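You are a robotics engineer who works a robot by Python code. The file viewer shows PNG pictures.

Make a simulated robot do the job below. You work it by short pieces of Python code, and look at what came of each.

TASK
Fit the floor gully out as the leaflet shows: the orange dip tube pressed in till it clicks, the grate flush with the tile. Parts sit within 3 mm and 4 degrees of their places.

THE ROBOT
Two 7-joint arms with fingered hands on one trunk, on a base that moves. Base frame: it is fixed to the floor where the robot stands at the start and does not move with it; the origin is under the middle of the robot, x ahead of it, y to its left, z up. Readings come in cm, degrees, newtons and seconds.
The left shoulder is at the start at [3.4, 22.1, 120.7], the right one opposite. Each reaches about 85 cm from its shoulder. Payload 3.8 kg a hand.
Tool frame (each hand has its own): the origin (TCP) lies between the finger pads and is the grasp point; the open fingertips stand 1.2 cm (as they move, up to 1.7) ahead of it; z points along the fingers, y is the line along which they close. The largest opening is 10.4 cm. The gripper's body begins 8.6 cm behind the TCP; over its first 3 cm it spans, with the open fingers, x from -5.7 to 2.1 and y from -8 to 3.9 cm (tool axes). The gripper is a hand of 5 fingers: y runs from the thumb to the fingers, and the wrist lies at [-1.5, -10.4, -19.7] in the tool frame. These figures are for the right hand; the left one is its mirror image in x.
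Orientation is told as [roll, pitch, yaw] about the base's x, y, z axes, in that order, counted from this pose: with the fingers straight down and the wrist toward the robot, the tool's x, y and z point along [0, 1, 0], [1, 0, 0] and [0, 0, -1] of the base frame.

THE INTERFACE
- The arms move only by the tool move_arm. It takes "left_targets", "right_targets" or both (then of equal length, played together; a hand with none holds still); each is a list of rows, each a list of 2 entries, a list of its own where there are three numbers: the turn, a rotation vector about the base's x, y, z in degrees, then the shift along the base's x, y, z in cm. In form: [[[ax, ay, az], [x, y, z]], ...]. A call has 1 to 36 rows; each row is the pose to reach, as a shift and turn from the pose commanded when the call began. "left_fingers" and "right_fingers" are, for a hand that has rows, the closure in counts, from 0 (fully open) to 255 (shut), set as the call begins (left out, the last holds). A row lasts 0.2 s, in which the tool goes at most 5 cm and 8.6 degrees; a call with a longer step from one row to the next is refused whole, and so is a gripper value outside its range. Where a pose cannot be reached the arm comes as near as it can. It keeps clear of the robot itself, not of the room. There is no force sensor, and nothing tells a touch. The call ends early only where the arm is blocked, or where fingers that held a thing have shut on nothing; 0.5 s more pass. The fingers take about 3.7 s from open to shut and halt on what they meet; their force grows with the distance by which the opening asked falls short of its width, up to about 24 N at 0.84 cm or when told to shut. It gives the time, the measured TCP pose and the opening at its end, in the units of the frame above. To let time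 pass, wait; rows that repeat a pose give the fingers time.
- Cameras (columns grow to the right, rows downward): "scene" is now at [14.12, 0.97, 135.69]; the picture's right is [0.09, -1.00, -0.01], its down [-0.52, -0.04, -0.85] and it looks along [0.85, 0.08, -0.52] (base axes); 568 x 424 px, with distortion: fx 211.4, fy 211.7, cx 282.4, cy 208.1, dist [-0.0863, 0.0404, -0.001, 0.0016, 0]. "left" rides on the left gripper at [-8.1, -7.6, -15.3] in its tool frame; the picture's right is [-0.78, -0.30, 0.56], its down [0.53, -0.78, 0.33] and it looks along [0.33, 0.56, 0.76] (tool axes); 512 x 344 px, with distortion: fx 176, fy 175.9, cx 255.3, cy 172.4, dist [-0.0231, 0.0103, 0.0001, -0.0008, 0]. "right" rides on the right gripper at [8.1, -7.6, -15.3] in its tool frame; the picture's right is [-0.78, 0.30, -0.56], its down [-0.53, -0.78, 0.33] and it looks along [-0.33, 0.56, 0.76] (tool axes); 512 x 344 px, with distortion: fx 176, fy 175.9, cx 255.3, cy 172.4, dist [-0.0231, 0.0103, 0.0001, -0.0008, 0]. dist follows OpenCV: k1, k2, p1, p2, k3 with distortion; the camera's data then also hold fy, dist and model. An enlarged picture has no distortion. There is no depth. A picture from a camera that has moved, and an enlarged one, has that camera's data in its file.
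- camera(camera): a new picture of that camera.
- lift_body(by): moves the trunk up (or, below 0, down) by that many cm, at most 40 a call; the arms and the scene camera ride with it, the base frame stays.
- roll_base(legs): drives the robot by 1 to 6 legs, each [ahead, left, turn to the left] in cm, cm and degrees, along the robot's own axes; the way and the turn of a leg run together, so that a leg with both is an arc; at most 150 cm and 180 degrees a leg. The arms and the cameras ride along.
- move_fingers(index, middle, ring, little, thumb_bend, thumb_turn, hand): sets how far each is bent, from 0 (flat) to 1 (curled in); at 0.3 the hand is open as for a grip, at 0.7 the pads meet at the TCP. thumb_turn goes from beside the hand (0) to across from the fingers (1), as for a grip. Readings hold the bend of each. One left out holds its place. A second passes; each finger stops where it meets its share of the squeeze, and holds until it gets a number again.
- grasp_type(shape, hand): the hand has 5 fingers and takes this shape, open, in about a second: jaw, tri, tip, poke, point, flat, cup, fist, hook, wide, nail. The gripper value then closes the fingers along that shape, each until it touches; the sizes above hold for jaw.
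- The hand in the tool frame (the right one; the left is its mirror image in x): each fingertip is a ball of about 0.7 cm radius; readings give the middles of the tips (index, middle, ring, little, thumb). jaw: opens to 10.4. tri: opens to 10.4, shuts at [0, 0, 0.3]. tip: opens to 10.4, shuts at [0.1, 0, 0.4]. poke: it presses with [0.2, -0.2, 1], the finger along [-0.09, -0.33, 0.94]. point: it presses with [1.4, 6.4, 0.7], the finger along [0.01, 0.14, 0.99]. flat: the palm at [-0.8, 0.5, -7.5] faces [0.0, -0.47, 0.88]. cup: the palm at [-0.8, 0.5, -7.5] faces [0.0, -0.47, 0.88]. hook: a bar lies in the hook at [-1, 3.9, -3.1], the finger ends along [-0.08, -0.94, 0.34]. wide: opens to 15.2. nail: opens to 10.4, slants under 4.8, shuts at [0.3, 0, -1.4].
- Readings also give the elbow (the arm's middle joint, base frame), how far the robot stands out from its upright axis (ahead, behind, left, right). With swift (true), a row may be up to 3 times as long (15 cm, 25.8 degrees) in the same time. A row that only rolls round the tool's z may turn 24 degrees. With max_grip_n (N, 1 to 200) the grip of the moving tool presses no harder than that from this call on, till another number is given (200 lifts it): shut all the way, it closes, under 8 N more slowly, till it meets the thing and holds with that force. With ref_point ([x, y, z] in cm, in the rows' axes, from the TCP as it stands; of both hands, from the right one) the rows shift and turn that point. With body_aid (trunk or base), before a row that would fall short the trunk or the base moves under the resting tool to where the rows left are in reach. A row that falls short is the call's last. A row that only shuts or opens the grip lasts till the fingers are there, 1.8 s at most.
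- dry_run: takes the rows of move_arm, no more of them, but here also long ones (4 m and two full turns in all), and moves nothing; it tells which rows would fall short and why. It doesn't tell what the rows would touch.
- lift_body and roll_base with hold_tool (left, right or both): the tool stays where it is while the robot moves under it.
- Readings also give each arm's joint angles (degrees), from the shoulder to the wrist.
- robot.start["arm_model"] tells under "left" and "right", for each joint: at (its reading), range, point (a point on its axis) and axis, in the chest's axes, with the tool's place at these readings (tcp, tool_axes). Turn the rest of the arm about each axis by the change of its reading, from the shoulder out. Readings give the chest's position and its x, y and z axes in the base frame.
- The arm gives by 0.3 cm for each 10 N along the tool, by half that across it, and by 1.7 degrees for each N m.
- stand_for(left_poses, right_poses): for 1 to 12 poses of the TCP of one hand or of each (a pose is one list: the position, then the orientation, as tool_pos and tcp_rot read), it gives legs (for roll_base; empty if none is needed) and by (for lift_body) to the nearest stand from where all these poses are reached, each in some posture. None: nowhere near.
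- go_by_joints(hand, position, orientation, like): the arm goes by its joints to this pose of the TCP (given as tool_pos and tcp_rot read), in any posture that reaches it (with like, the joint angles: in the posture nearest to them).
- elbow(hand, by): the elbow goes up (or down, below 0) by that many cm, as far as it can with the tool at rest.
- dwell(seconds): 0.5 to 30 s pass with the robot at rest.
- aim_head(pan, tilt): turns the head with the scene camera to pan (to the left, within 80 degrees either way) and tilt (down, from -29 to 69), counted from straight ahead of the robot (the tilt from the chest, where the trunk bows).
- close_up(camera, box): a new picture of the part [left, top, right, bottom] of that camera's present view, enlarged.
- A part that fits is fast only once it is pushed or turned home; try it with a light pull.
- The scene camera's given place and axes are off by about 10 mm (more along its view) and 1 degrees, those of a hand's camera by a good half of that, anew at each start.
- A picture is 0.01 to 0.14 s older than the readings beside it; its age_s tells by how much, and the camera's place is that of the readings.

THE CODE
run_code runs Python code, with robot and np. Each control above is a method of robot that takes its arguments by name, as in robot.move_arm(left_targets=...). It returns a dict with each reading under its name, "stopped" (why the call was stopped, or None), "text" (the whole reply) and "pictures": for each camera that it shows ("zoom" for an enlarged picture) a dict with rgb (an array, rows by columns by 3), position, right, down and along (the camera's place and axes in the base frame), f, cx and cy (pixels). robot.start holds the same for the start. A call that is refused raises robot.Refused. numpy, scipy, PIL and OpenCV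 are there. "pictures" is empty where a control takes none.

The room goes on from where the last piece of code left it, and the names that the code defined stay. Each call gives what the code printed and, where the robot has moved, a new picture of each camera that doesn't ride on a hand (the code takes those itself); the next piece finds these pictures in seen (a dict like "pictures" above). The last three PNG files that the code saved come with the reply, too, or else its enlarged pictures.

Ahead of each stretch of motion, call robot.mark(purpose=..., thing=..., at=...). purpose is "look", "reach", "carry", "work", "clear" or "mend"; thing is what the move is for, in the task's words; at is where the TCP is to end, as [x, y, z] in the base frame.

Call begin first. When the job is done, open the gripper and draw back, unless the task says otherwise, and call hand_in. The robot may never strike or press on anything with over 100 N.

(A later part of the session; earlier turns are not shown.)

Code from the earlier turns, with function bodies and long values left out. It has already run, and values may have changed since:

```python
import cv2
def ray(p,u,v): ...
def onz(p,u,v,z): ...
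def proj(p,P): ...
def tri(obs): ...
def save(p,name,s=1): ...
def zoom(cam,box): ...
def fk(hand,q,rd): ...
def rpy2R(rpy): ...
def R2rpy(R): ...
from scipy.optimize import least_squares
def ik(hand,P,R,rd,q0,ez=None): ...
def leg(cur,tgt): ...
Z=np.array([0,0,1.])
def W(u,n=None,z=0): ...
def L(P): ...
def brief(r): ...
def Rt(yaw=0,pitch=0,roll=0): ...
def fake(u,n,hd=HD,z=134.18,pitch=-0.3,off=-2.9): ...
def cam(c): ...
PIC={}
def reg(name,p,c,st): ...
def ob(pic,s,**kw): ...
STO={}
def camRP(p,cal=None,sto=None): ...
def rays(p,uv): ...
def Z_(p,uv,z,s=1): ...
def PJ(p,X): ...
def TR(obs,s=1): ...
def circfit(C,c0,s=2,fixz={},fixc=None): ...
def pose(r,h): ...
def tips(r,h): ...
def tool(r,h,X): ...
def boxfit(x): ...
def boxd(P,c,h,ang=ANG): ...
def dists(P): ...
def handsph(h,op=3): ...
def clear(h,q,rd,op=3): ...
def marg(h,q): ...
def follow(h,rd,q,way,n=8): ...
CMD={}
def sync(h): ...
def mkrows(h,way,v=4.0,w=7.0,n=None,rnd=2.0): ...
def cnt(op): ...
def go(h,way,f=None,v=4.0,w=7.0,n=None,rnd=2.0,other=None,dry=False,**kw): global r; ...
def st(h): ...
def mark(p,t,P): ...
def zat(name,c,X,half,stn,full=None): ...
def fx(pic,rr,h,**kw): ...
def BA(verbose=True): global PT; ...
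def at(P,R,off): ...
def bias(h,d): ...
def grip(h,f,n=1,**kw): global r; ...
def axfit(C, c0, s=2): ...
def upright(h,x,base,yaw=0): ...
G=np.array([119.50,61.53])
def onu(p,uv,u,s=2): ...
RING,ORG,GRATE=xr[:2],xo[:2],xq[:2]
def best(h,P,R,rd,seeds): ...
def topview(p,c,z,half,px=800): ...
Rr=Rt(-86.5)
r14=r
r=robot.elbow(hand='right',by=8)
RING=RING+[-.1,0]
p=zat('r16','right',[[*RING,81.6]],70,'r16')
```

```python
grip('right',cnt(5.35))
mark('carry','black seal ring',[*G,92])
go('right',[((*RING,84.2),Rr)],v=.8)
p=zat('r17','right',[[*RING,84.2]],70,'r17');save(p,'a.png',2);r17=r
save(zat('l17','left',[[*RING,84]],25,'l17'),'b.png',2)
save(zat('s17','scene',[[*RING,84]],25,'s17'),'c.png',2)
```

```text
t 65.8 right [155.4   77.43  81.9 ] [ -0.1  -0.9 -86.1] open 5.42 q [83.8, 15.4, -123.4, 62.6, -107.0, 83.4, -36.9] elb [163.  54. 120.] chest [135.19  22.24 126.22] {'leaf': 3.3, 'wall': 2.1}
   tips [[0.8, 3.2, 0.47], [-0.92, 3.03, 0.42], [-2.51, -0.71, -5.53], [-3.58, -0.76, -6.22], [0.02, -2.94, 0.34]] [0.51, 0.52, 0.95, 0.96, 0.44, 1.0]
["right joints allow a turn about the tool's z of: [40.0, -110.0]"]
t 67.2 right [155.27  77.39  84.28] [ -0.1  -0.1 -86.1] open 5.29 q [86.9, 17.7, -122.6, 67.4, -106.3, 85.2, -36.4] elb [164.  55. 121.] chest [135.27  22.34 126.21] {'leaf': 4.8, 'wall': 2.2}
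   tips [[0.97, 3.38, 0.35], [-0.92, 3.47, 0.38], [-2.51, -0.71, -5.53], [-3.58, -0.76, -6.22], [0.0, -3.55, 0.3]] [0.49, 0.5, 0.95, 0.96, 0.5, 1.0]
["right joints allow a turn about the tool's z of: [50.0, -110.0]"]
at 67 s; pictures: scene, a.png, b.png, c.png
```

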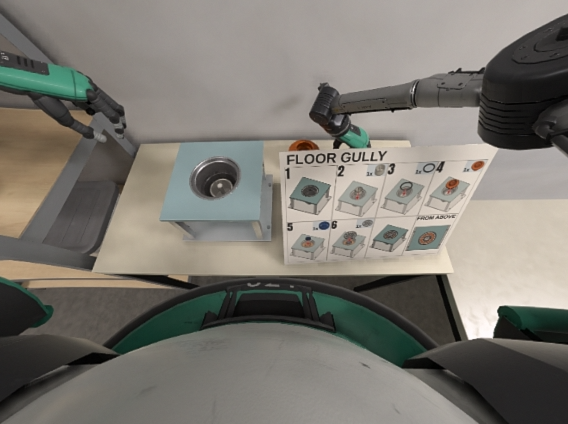

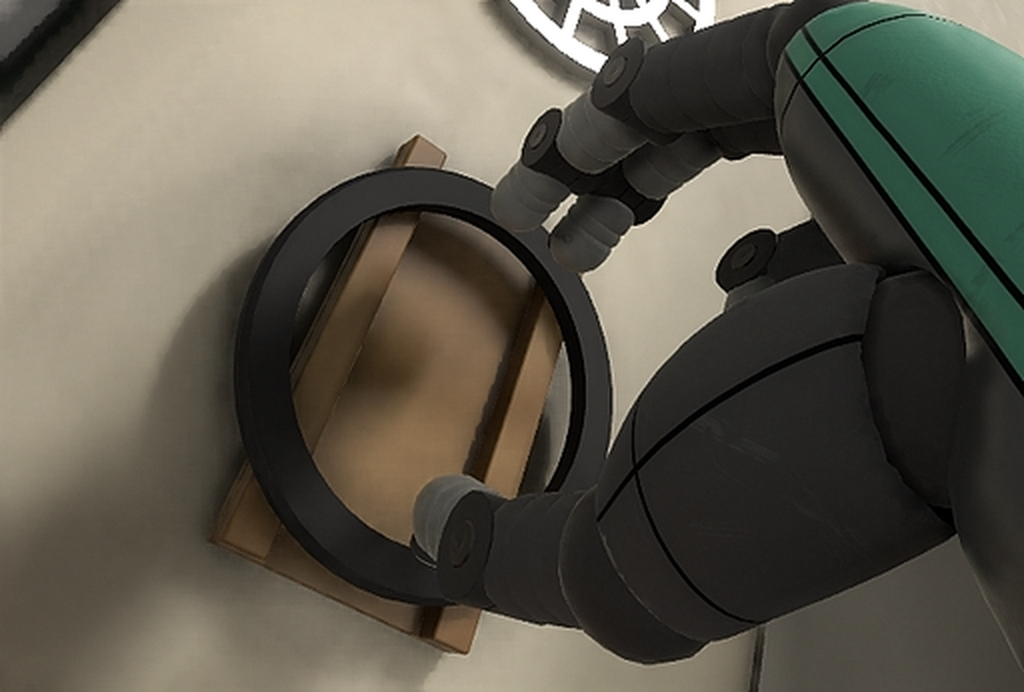

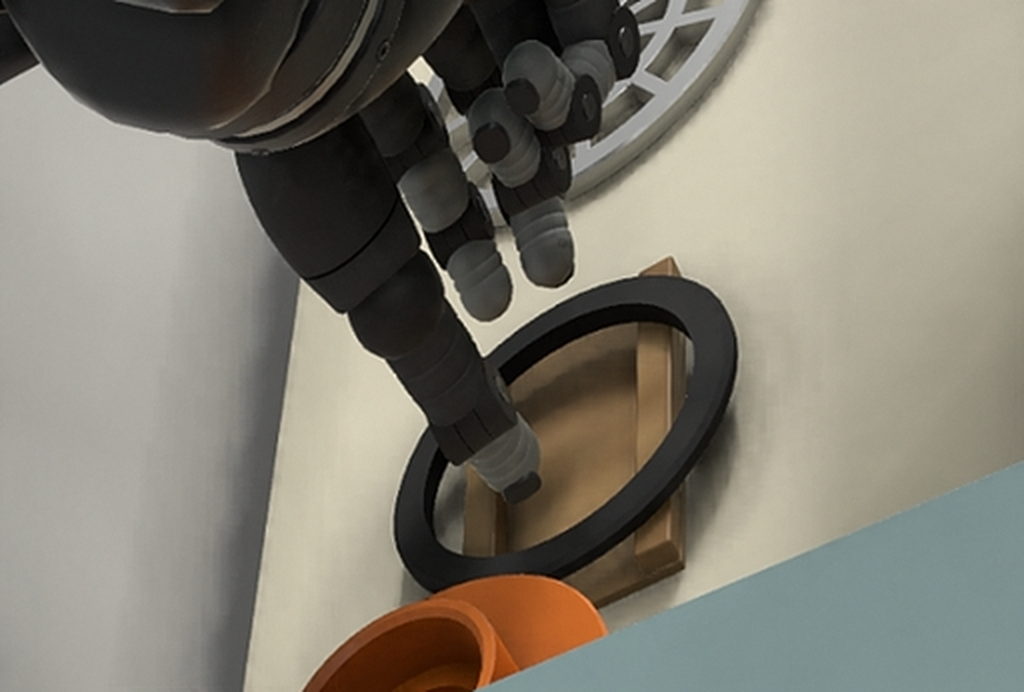

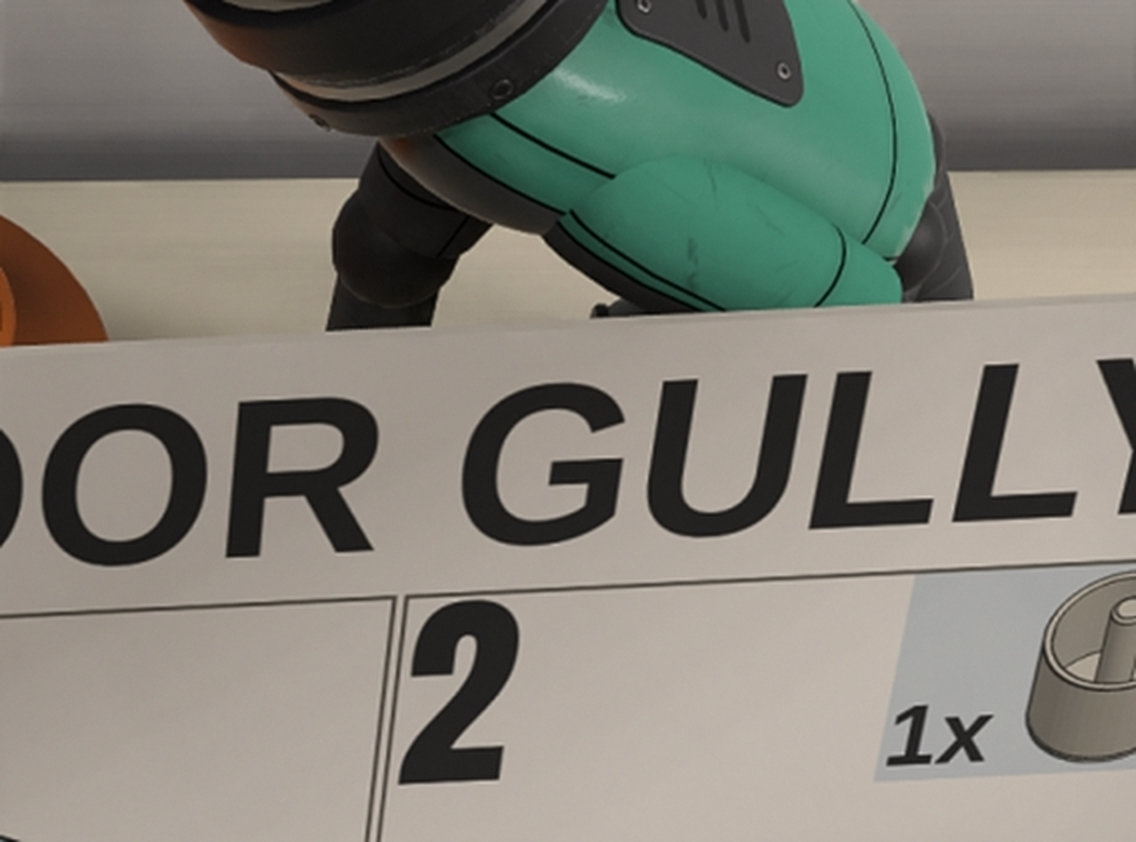

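```python
for a,b in (((486,294),(520,201)),((548,262),(579,243)),((521,487),(428,556))):
    X=TR([(PIC['l17'],*a),(PIC['r17'],*b)],2);print(X,tool(r17,'right',X[0]))
print(tips(r17,'right')[[0,1,4]])
x=circfit(dict(inn=(81.57,[('r17',[(290,370),(415,204),(585,400)]),('l17',[(645,303),(692,355),(490,558),(424,512)])]),
 out=(81.45,[('r17',[(410,166),(612,410)]),('l17',[(660,275)])]),
 outb=(81.1,[('r17',[(233,368),(425,605)])]),
 innb=(81,[('r17',[(410,212),(571,400)]),('l17',[(650,321)])])),RING)
print(TR([(PIC['l17'],672,257),(PIC['r17'],446,155)],2),TR([(PIC['l17'],684,568),(PIC['r17'],466,654),(PIC['r15'],535,683)],2))
save(zat('r17b','right',[[150,80,80.5],[150.3,74,80.5]],18,'r17'),'a.png',2)
save(topview(PIC['r17'],RING,81.55,6.5),'b.png')
```

```text
(array([158.32,  78.56,  83.99]), [0.09, 0.09]) [0.96 3.12 0.29]
(array([158.4 ,  76.79,  83.98]), [0.12, 0.12]) [-0.82  3.07  0.31]
(array([150.98,  77.1 ,  83.62]), [0.03, 0.03]) [-0.   -4.3   0.66]
[[158.58  78.59  83.93]
 [158.8   76.71  83.91]
 [151.73  77.15  83.97]]
centre [155.08  77.4 ] rms 0.038 {'inn': 'z 81.80 d 7.77', 'out': 'z 81.45 d 10.13', 'outb': 'z 81.26 d 9.55', 'innb': 'z 81.11 d 7.99'}
(array([165.  ,  77.36,  76.74]), [1.39, 1.39]) (array([150.27,  73.88,  80.49]), [0.34, 0.17, 0.18])
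at 67 s; pictures: a.png, b.png
```

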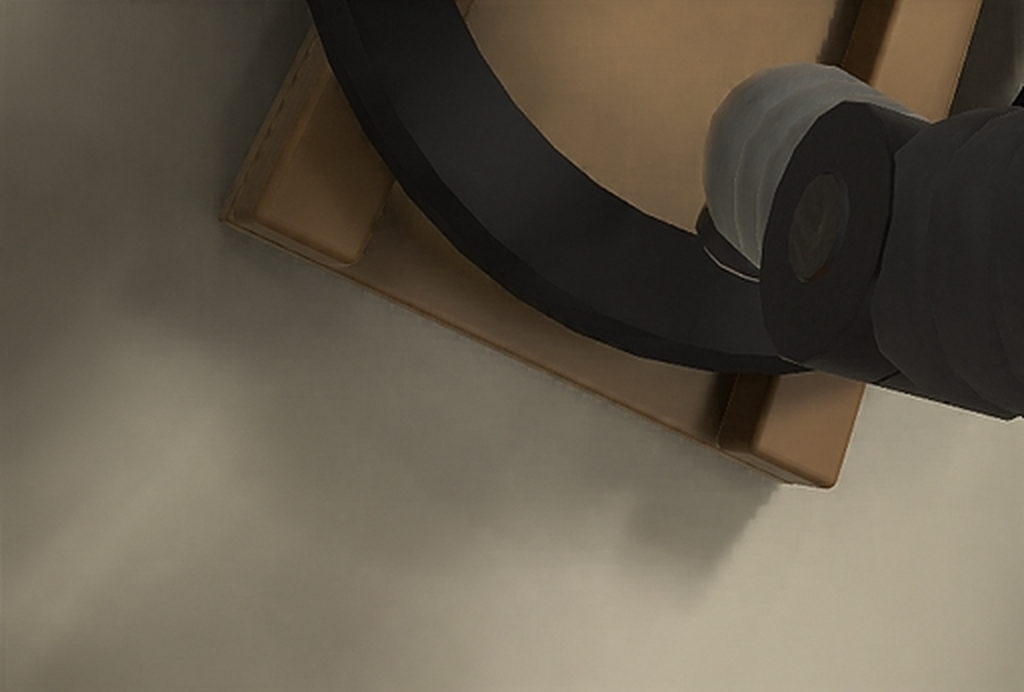

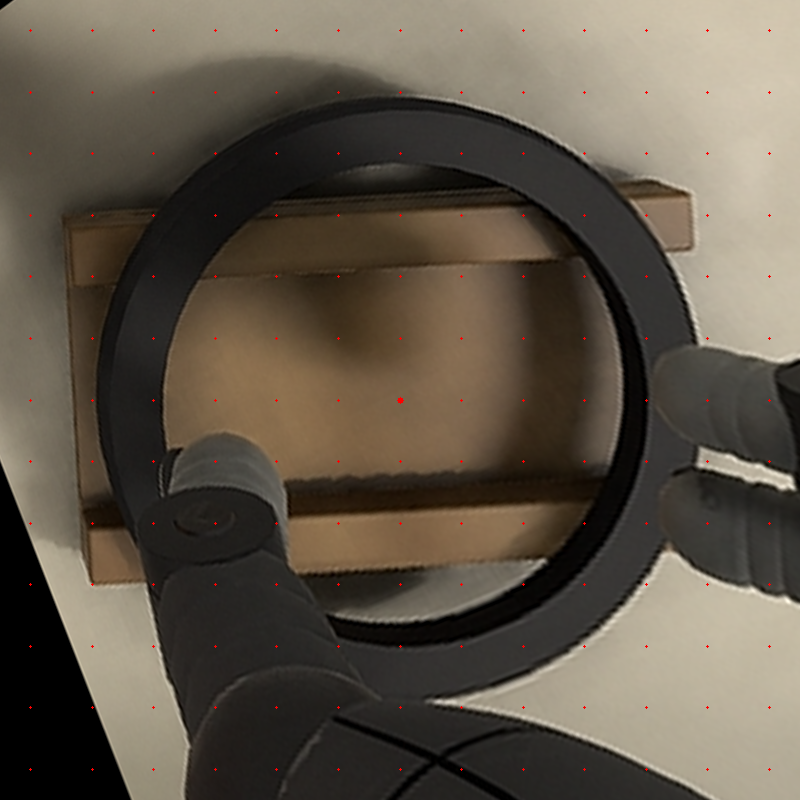

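```python
RING=np.array([155.17,77.40]);Pg=at([*RING,81.68],Rr,[0,-.05,0])
mark('mend','black seal ring',Pg);bias('right',[.04,.03,.05])
go('right',[(Pg+[0,0,2.3],Rr)],f=0,n=8)
go('right',[(Pg,Rr)],v=.55)
p=zat('r18','right',[[*RING,81.6]],80,'r18');save(p,'a.png',2);r18=r
save(zat('l18','left',[[*RING,82]],22,'l18'),'b.png',2)
```

```text
t 69.5 right [155.24  77.46  84.  ] [ -0.1  -0.1 -86.1] open 9.77 q [86.6, 17.4, -122.6, 66.8, -106.3, 85.0, -36.5] elb [164.  55. 122.] chest [135.27  22.34 126.21] {'leaf': 4.7, 'wall': 2.1}
   tips [[0.92, 5.91, 0.27], [-0.96, 5.9, 0.28], [-2.51, -0.71, -5.53], [-3.58, -0.76, -6.22], [-0.02, -5.87, 0.19]] [0.3, 0.3, 0.95, 0.96, 0.33, 0.97]
["right joints allow a turn about the tool's z of: [40.0, -110.0]"]
t 71.0 right [155.18  77.36  81.68] [ -0.1  -0.1 -86.1] open 9.77 q [83.5, 15.5, -123.1, 62.7, -107.0, 83.0, -36.8] elb [163.  55. 120.] chest [135.27  22.34 126.21] {'leaf': 3.2, 'wall': 2.1}
   tips [[0.92, 5.91, 0.27], [-0.96, 5.9, 0.28], [-2.51, -0.71, -5.53], [-3.58, -0.76, -6.22], [-0.02, -5.87, 0.19]] [0.3, 0.3, 0.95, 0.96, 0.33, 0.97]
["right joints allow a turn about the tool's z of: [40.0, -110.0]"]
at 72 s; pictures: scene, a.png, b.png
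```

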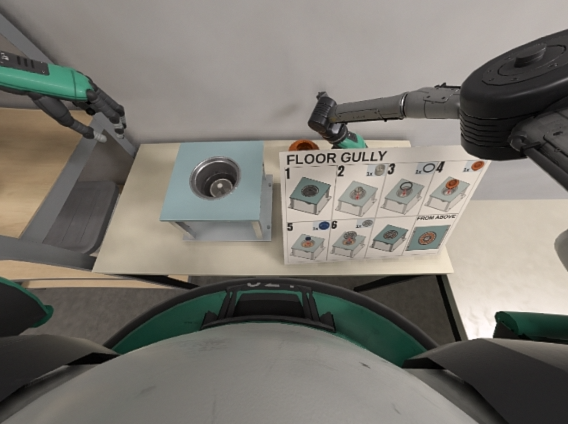

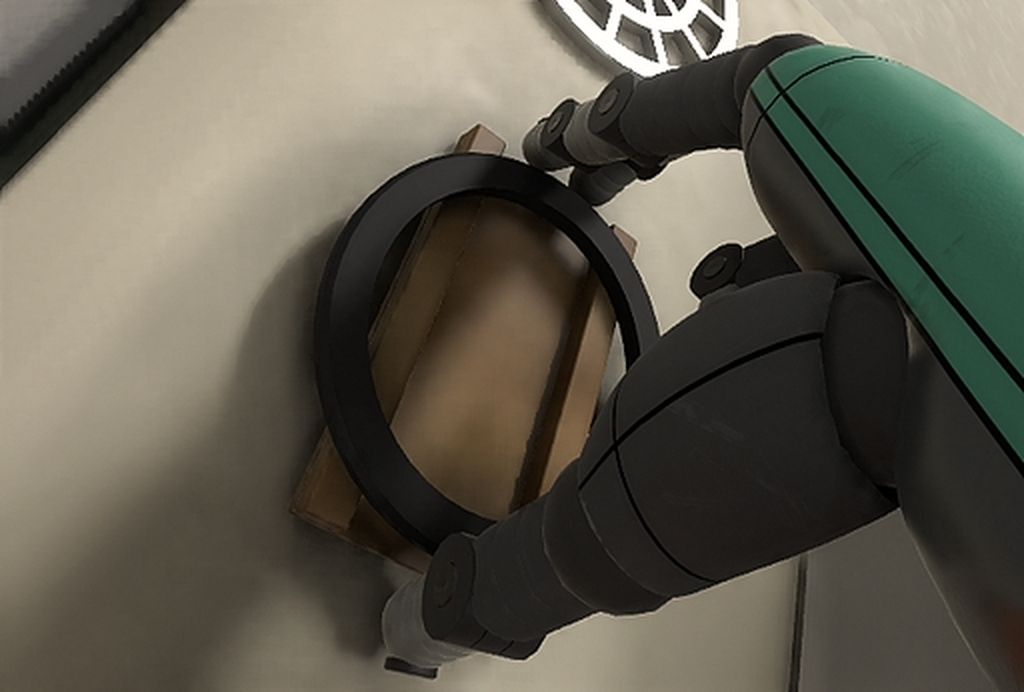

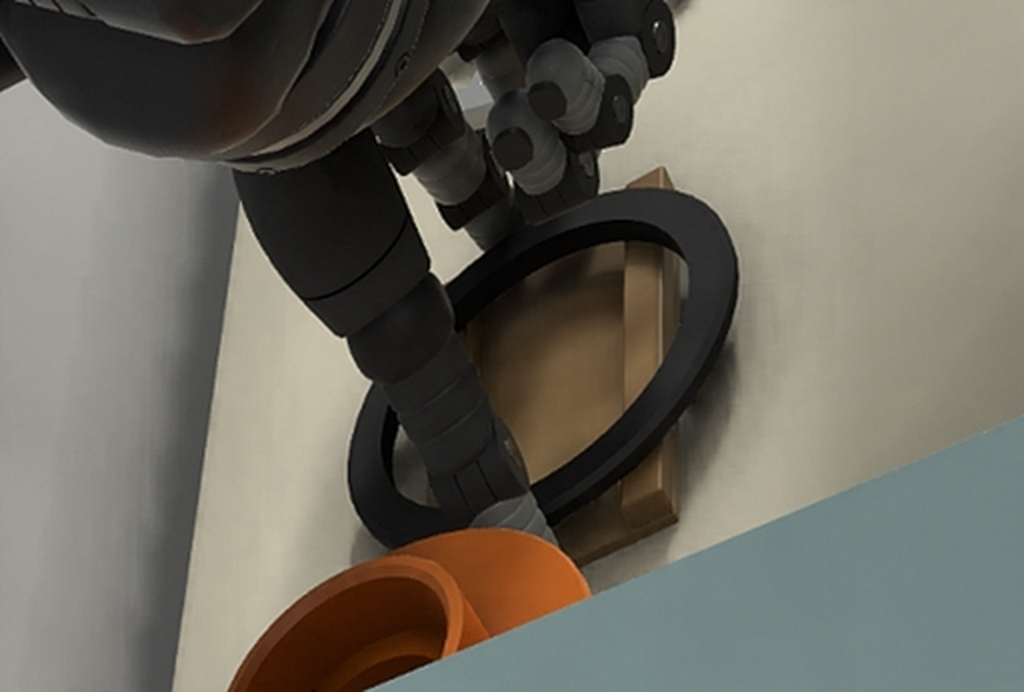

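```python
grip('right',255,max_grip_n=5)
mark('carry','black seal ring',[*G,96.8])
go('right',[(Pg+[0,0,3],Rr)],v=.8)
p=zat('r19','right',[[*RING,84.6]],80,'r19');save(p,'a.png',2);r19=r
save(zat('l19','left',[[*RING,83.5]],22,'l19'),'b.png',2)
```

```text
t 74.7 right [155.19  77.37  81.69] [ -0.1  -0.1 -86.1] open 8.92 q [83.5, 15.5, -123.1, 62.7, -107.0, 83.0, -36.8] elb [163.  55. 120.] chest [135.27  22.34 126.21] {'leaf': 3.2, 'wall': 2.1}
   tips [[0.9, 5.39, 0.29], [-0.86, 5.53, 0.37], [-2.45, -0.72, -5.88], [-3.53, -0.78, -6.49], [0.02, -5.3, 0.3]] [0.35, 0.33, 0.98, 0.99, 0.38, 0.98]
["right joints allow a turn about the tool's z of: [40.0, -110.0]"]
t 76.3 right [155.14  77.34  84.71] [ -0.1  -0.1 -86.1] open 8.97 q [87.3, 17.9, -122.3, 67.9, -106.3, 85.7, -36.4] elb [164.  55. 122.] chest [135.27  22.34 126.21] {'leaf': 5.0, 'wall': 2.2}
   tips [[0.89, 5.29, 0.37], [-0.86, 5.53, 0.37], [-2.54, -0.56, -6.33], [-3.69, -0.6, -6.86], [0.02, -5.3, 0.3]] [0.35, 0.33, 1.0, 1.0, 0.38, 0.98]
["right joints allow a turn about the tool's z of: [50.0, -110.0]"]
at 76 s; pictures: scene, a.png, b.png
```

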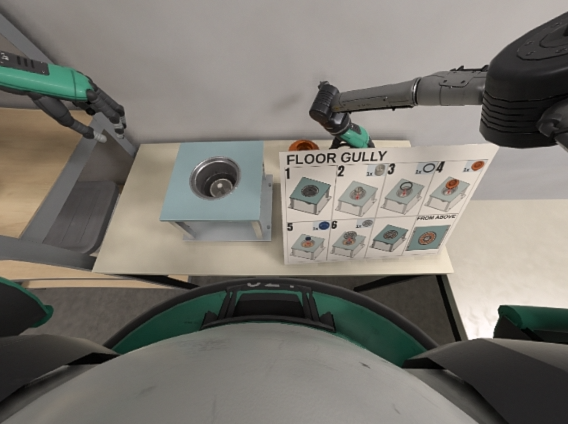

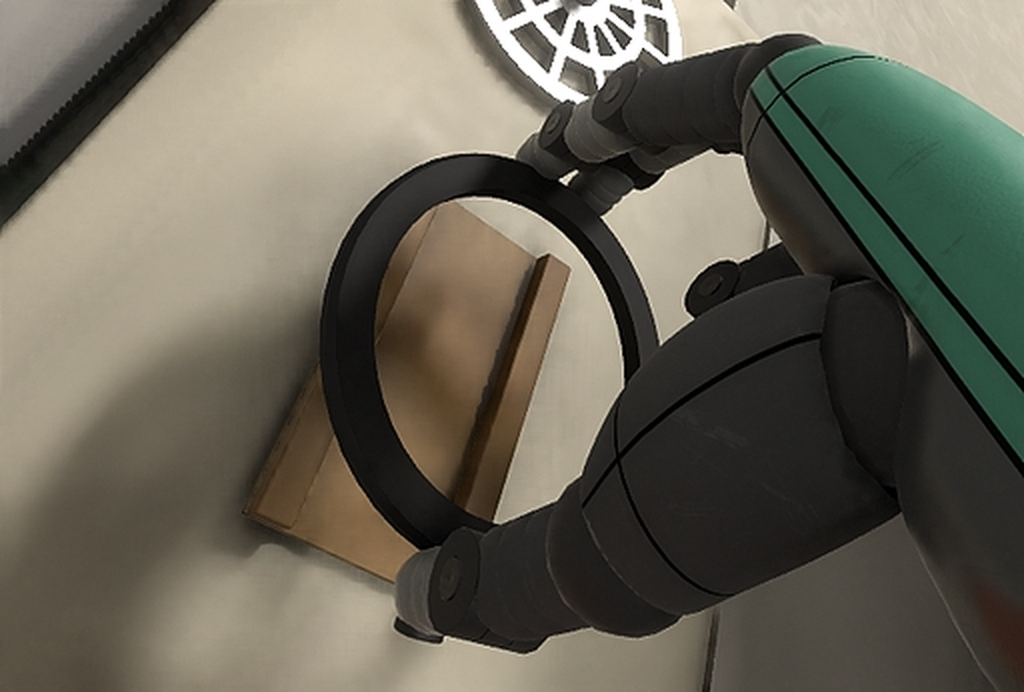

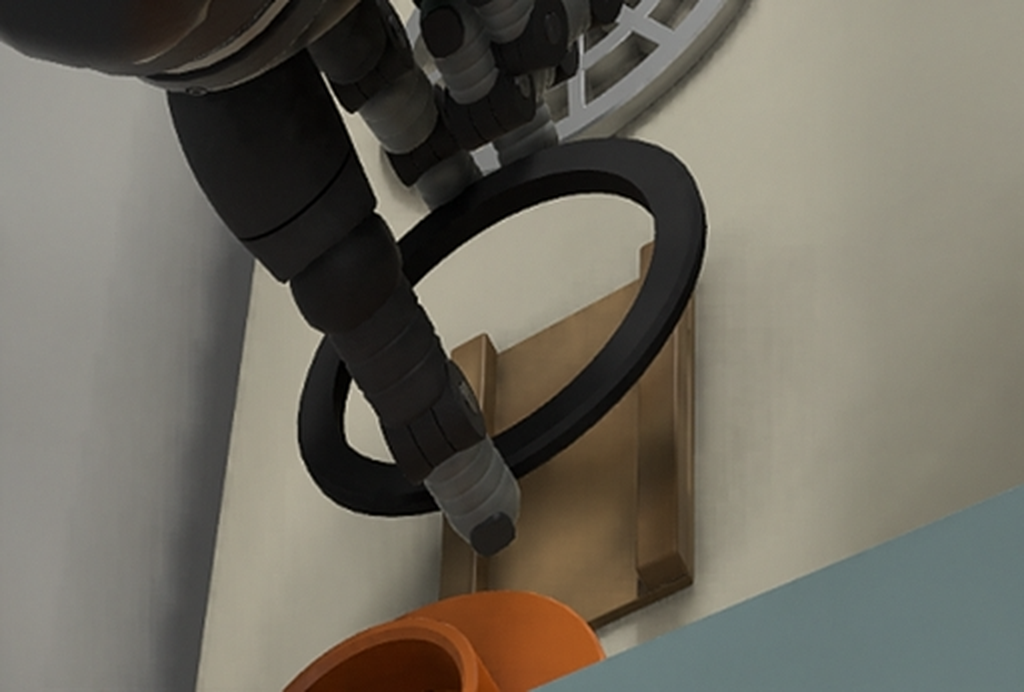

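```python
for yaw in (-20,0,20):
    way=[((*RING,95),Rt(-75)),((146,77,101),Rt(-50)),((127,73,101),Rt(yaw-15)),((*G,100),Rt(yaw)),((*G,98.2),Rt(yaw))]
    print(yaw);follow('right',r,r['right_joint angles'],way+[((*G,92),Rt(yaw))],4)
    go('right',way,dry=True)
```

```text
-20
   [155.17  77.4   95.  ] err 0.0 [ 101.   27. -121.   86. -107.   90.  -44.] elb [168.  54. 129.] {'wall': 2.6}
   [146.  77. 101.] err 0.0 [ 108.   22. -117.   94. -109.   87.  -57.] elb [166.  54. 132.] {'wall': 5.1}
   [127.  73. 101.] err 0.0 [ 104.   -4. -111.   80. -108.   88.  -59.] elb [152.  55. 131.] {}
   [119.5   61.53 100.  ] err 0.0 [ 104.  -12. -109.   92. -109.   90.  -54.] elb [148.  54. 131.] {'tile': 5.4}
   [119.5   61.53  98.2 ] err 0.0 [ 103.  -13. -110.   91. -111.   89.  -53.] elb [148.  54. 130.] {'tile': 3.6}
   [119.5   61.53  92.  ] err 0.0 [  97.  -16. -117.   87. -115.   84.  -50.] elb [147.  54. 127.] {'tile': -2.6}
every row is in reach
right fingertips at the last pose, as now bent (base frame): [[137.6, -6.0, 97.9], [138.9, -7.2, 97.8], [135.1, -12.3, 104.5], [135.8, -13.3, 105.1], [129.9, -13.3, 97.9]]
0
   [155.17  77.4   95.  ] err 0.0 [ 101.   27. -121.   86. -107.   90.  -44.] elb [168.  54. 129.] {'wall': 2.6}
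   [146.  77. 101.] err 0.0 [ 108.   22. -117.   94. -109.   87.  -57.] elb [166.  54. 132.] {'wall': 5.1}
   [127.  73. 101.] err 0.0 [ 106.    3. -112.   90. -113.   77.  -72.] elb [156.  55. 132.] {}
   [119.5   61.53 100.  ] err 0.0 [ 106.   -6. -110.  100. -116.   79.  -67.] elb [151.  55. 132.] {'tile': 5.4}
   [119.5   61.53  98.2 ] err 0.0 [ 104.   -7. -112.   99. -118.   78.  -66.] elb [151.  55. 131.] {'tile': 3.6}
   [119.5   61.53  92.  ] err 0.0 [  98.  -10. -118.   95. -124.   74.  -62.] elb [150.  55. 128.] {'tile': -2.6}
every row is in reach
right fingertips at the last pose, as now bent (base frame): [[136.0, -5.0, 97.9], [137.6, -5.8, 97.8], [135.8, -11.8, 104.5], [136.8, -12.4, 105.1], [131.2, -14.5, 97.9]]
20
   [155.17  77.4   95.  ] err 0.0 [ 101.   27. -121.   86. -107.   90.  -44.] elb [168.  54. 129.] {'wall': 2.6}
   [146.  77. 101.] err 0.0 [ 108.   22. -117.   94. -109.   87.  -57.] elb [166.  54. 132.] {'wall': 5.1}
   [127.  73. 101.] err 0.0 [ 107.    9. -113.   96. -117.   65.  -87.] elb [159.  55. 132.] {}
   [119.5   61.53 100.  ] err 0.0 [ 107.    1. -111.  106. -121.   66.  -82.] elb [155.  55. 132.] {'tile': 5.4}
   [119.5   61.53  98.2 ] err 0.0 [ 105.   -0. -113.  105. -124.   65.  -81.] elb [154.  55. 131.] {'tile': 3.6}
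   [119.5   61.53  92.  ] err 0.0 [  99.   -3. -119.  101. -131.   62.  -77.] elb [153.  55. 128.] {'tile': -2.6}
every row is in reach
right fingertips at the last pose, as now bent (base frame): [[134.2, -4.6, 97.9], [136.0, -4.8, 97.8], [136.3, -11.1, 104.5], [137.5, -11.3, 105.1], [133.0, -15.2, 97.9]]
at 76 s; pictures: scene
```

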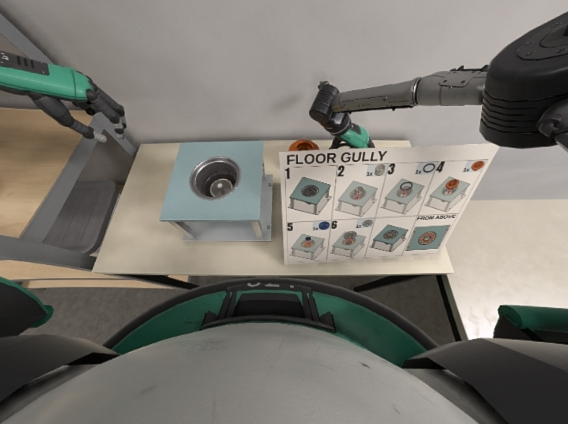

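```python
yaw=0
way=[((*RING,95),Rt(-75)),((146,77,101),Rt(-50)),((127,73,101),Rt(yaw-15)),((*G,100),Rt(yaw)),((*G,98.0),Rt(yaw))]
go('right',way,v=2.8,w=6)
r20=r
p=zat('r20','right',[[*G,97]],85,'r20');save(p,'a.png',2)
save(zat('l20','left',[[*G,96.5]],50,'l20'),'b.png',2)
save(zat('s20','scene',[[*G,96.5]],30,'s20'),'c.png',2)
```

```text
t 81.2 right [119.4   61.49  98.03] [-0.1 -0.1  0.3] open 9.14 q [92.6, -3.2, -103.5, 99.5, -128.1, 87.1, -71.7] elb [153.  55. 126.] chest [135.27  22.35 126.18] {'tile': 3.4}
   tips [[0.92, 5.27, 0.39], [-0.9, 5.33, 0.34], [-2.53, -0.5, -6.35], [-3.69, -0.6, -6.86], [0.02, -5.37, 0.29]] [0.35, 0.34, 1.0, 1.0, 0.36, 0.98]
["right joints allow a turn about the tool's z of: [60.0, -80.0]"]
at 81 s; pictures: scene, a.png, b.png, c.png
```

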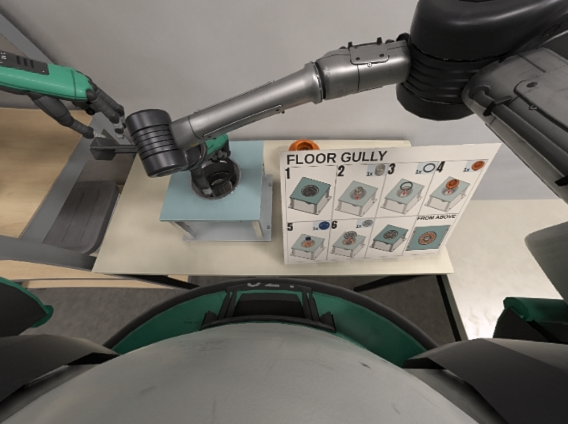

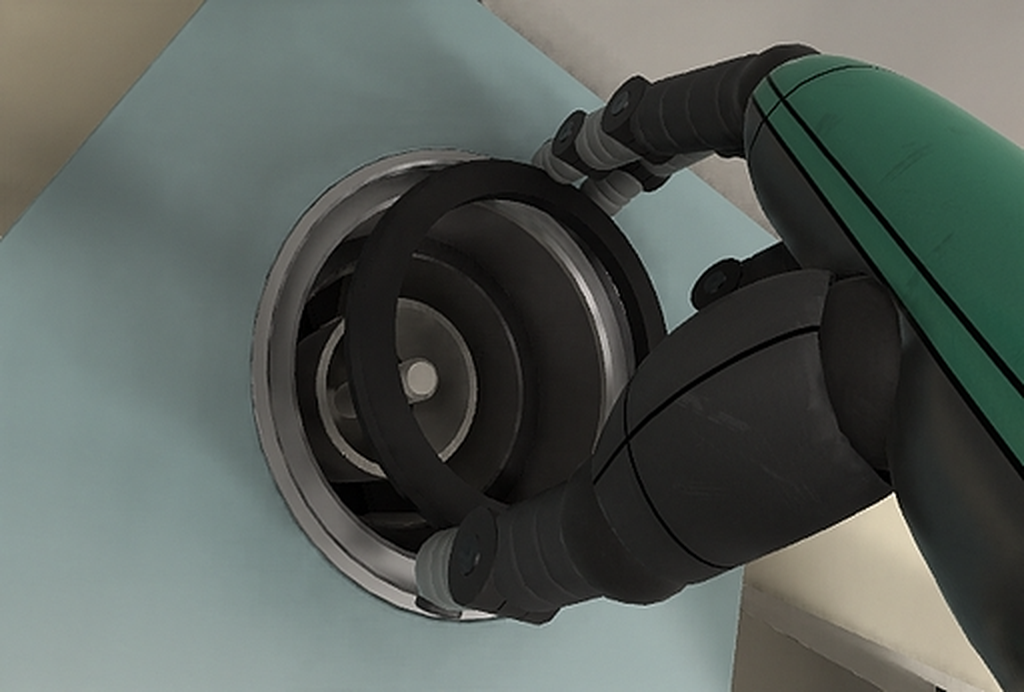

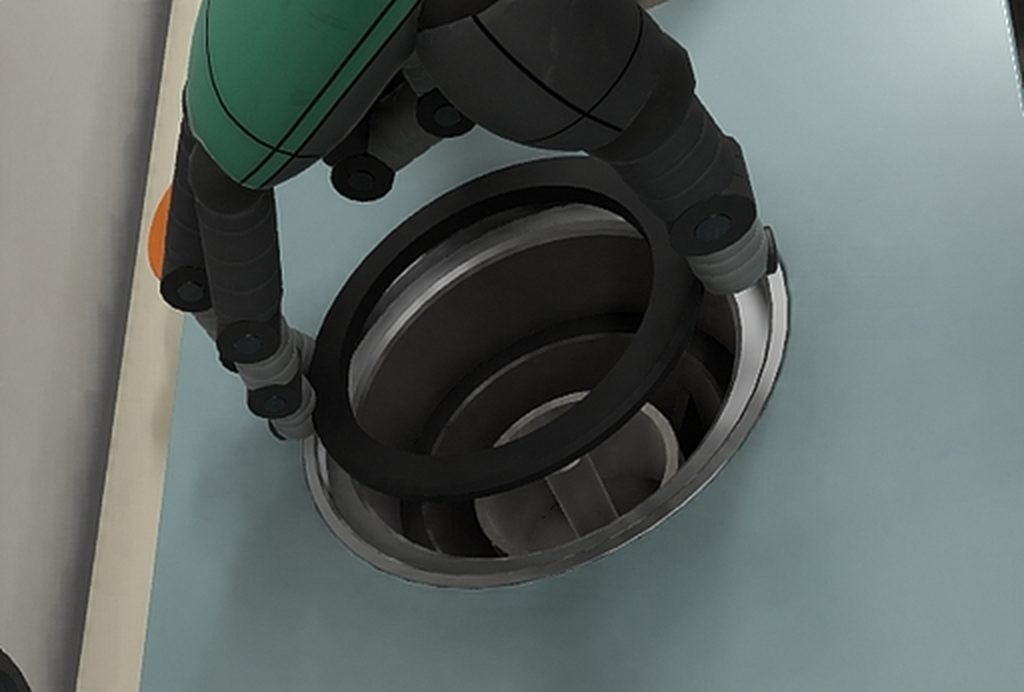

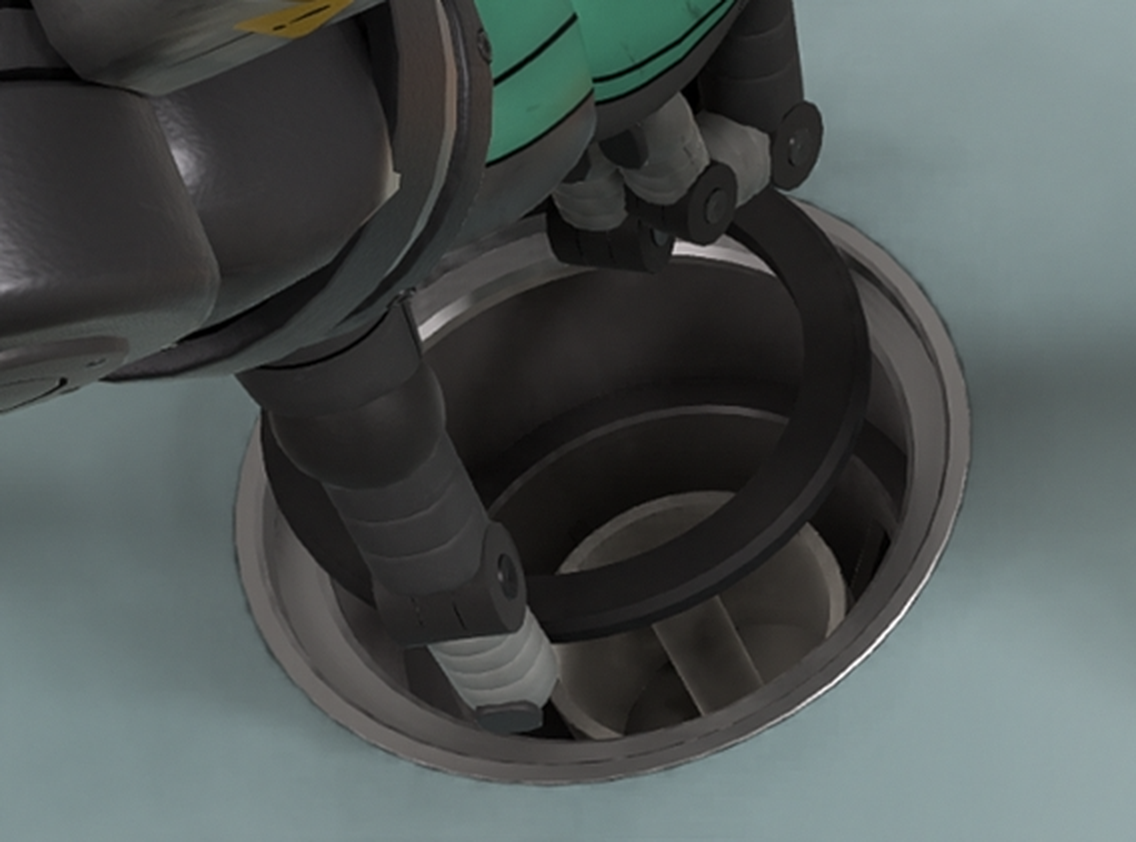

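```python
def tie(pic,pts,z=95.55,rad=6.25):
    p=PIC[pic];X=Z_(p,pts,z,2)[:,:2]
    s=least_squares(lambda c:np.linalg.norm(X-c,axis=1)-rad,G);d=np.r_[G-s.x,0];R,o=camRP(p)
    STO[p['st']]=STO.get(p['st'],np.zeros(6))+np.r_[R.T@d,0,0,0];print(pic,'shift',d,s.fun)
tie('r20',[(441,148),(250,365),(470,623)]);tie('l20',[(792,300),(470,590),(302,450)]);tie('s20',[(233,515),(972,435),(545,786)])
xr=axfit([(-.15,4.9,[('r20',[(497,158),(667,332)]),('l20',[(570,155)]),('s20',[(260,430)])]),
 (-.45,4.9,[('r20',[(341,335)]),('l20',[(445,501)]),('s20',[(872,365),(580,641)])]),
 (-.57,3.83,[('r20',[(505,199),(636,360)]),('l20',[(568,203),(347,390)])]),
 (-.03,3.83,[('r20',[(394,335)]),('l20',[(654,270),(450,455)]),('s20',[(550,575),(803,355)])])],[*G,98])
print(tool(r,'right',xr[:3]))
def circ(c,rad,a=Z,n=90):
    a=np.array(a,float)/np.linalg.norm(a);e1=np.cross([0,1,0],a);e1/=np.linalg.norm(e1);e2=np.cross(a,e1);t=np.linspace(0,2*np.pi,n)[:,None]
    return np.array(c,float)+rad*(e1*np.cos(t)+e2*np.sin(t))
def over(pic,cs,name,gam=.7):
    p=PIC[pic];im=cv2.resize((255*(p['rgb']/255)**gam).astype(np.uint8),None,fx=2,fy=2,interpolation=cv2.INTER_CUBIC)
    for i,c in enumerate(cs):
        for uv in PJ(p,c)*2+.5: cv2.circle(im,tuple(int(round(k)) for k in uv),1,[(255,0,0),(0,255,0),(255,255,0),(0,255,255),(255,0,255)][i%5],-1)
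    save(im,name)
a=np.r_[xr[3:],1];cs=[circ(xr[:3]-a*.15,4.9,a),circ(xr[:3]-a*.57,3.83,a),circ(xr[:3],3.85,a),circ([*G,95.55],6.25)]
for k,n in zip(('r20','l20','s20'),'abc'): over(k,cs,n+'.png')
```

```text
r20 shift [0.02 0.1  0.  ] [ 0.06 -0.02  0.06]
l20 shift [-0.04 -0.14  0.  ] [ 0. -0.  0.]
s20 shift [0.02 0.01 0.  ] [-0.01 -0.01  0.  ]
base [119.53  61.67  97.97] tilt deg [ 0.33 -2.09] rms 0.036 sd [0.01 0.01 0.02] [0.21 0.28]
[-0.14  0.19  0.06]
at 81 s; pictures: a.png, b.png, c.png
```

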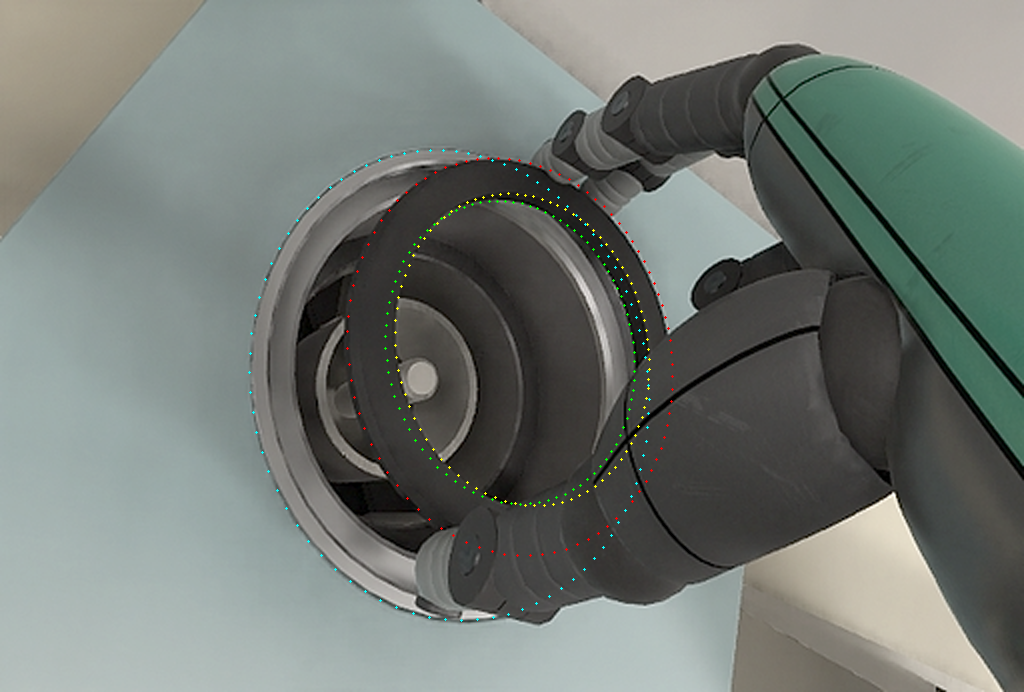

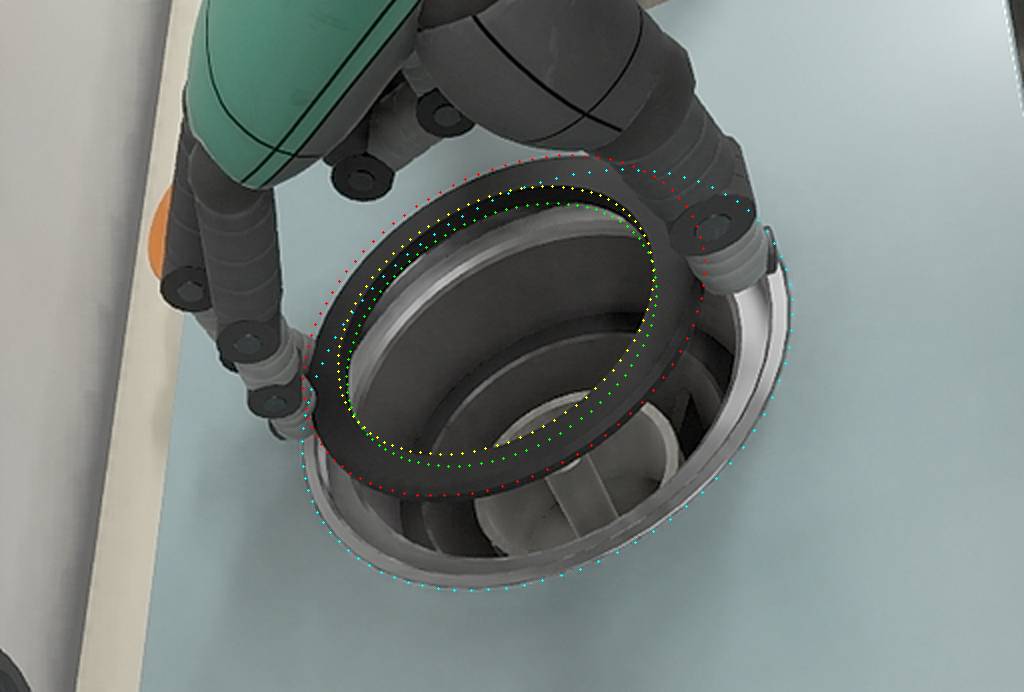

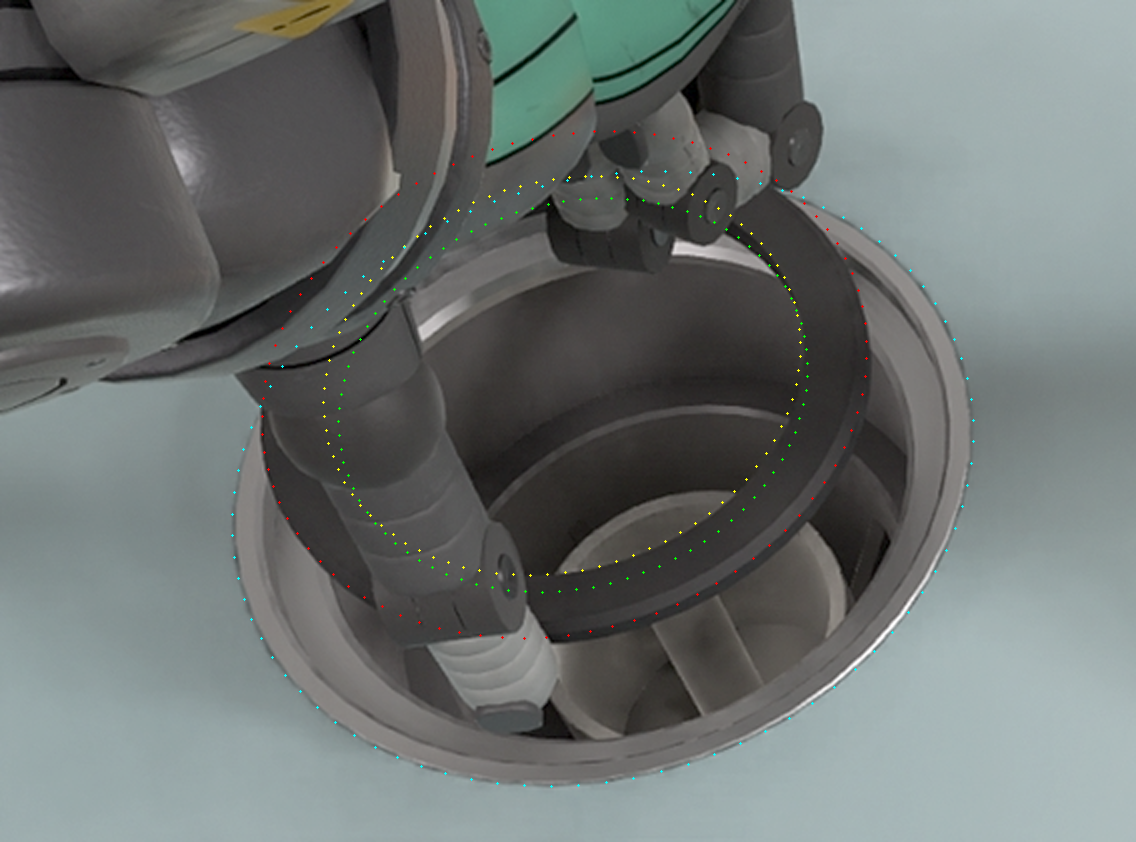

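```python
p0=L(CMD['right'][0]);go('right',[(p0+[-.02,-.11,-1.3],Rt(0))],v=.5)
r21=r
p=zat('r21','right',[[*G,96]],85,'r21')
zat('l21','left',[[*G,96]],45,'l21');zat('s21','scene',[[*G,96]],28,'s21')
cs=[circ([*G,96.52],4.88),circ([*G,96.1],3.83),circ([*G,96.67],3.85),circ([*G,95.55],6.25)]
STO['l21']=STO['l20'].copy();STO['r21']=STO['r20'].copy()
for k,n in zip(('r21','l21','s21'),'abc'): over(k,cs,n+'.png')
```

```text
t 82.4 right [119.44  61.37  96.67] [-0.1 -0.1  0.2] open 9.14 q [85.0, -2.1, -100.0, 99.0, -135.1, 90.9, -75.0] elb [153.  55. 122.] chest [135.33  22.39 126.15] {'tile': 2.2}
   tips [[0.92, 5.27, 0.39], [-0.9, 5.33, 0.34], [-2.53, -0.5, -6.35], [-3.69, -0.6, -6.86], [0.02, -5.37, 0.29]] [0.35, 0.34, 1.0, 1.0, 0.36, 0.98]
["right joints allow a turn about the tool's z of: [60.0, -80.0]"]
at 82 s; pictures: scene, a.png, b.png, c.png
```

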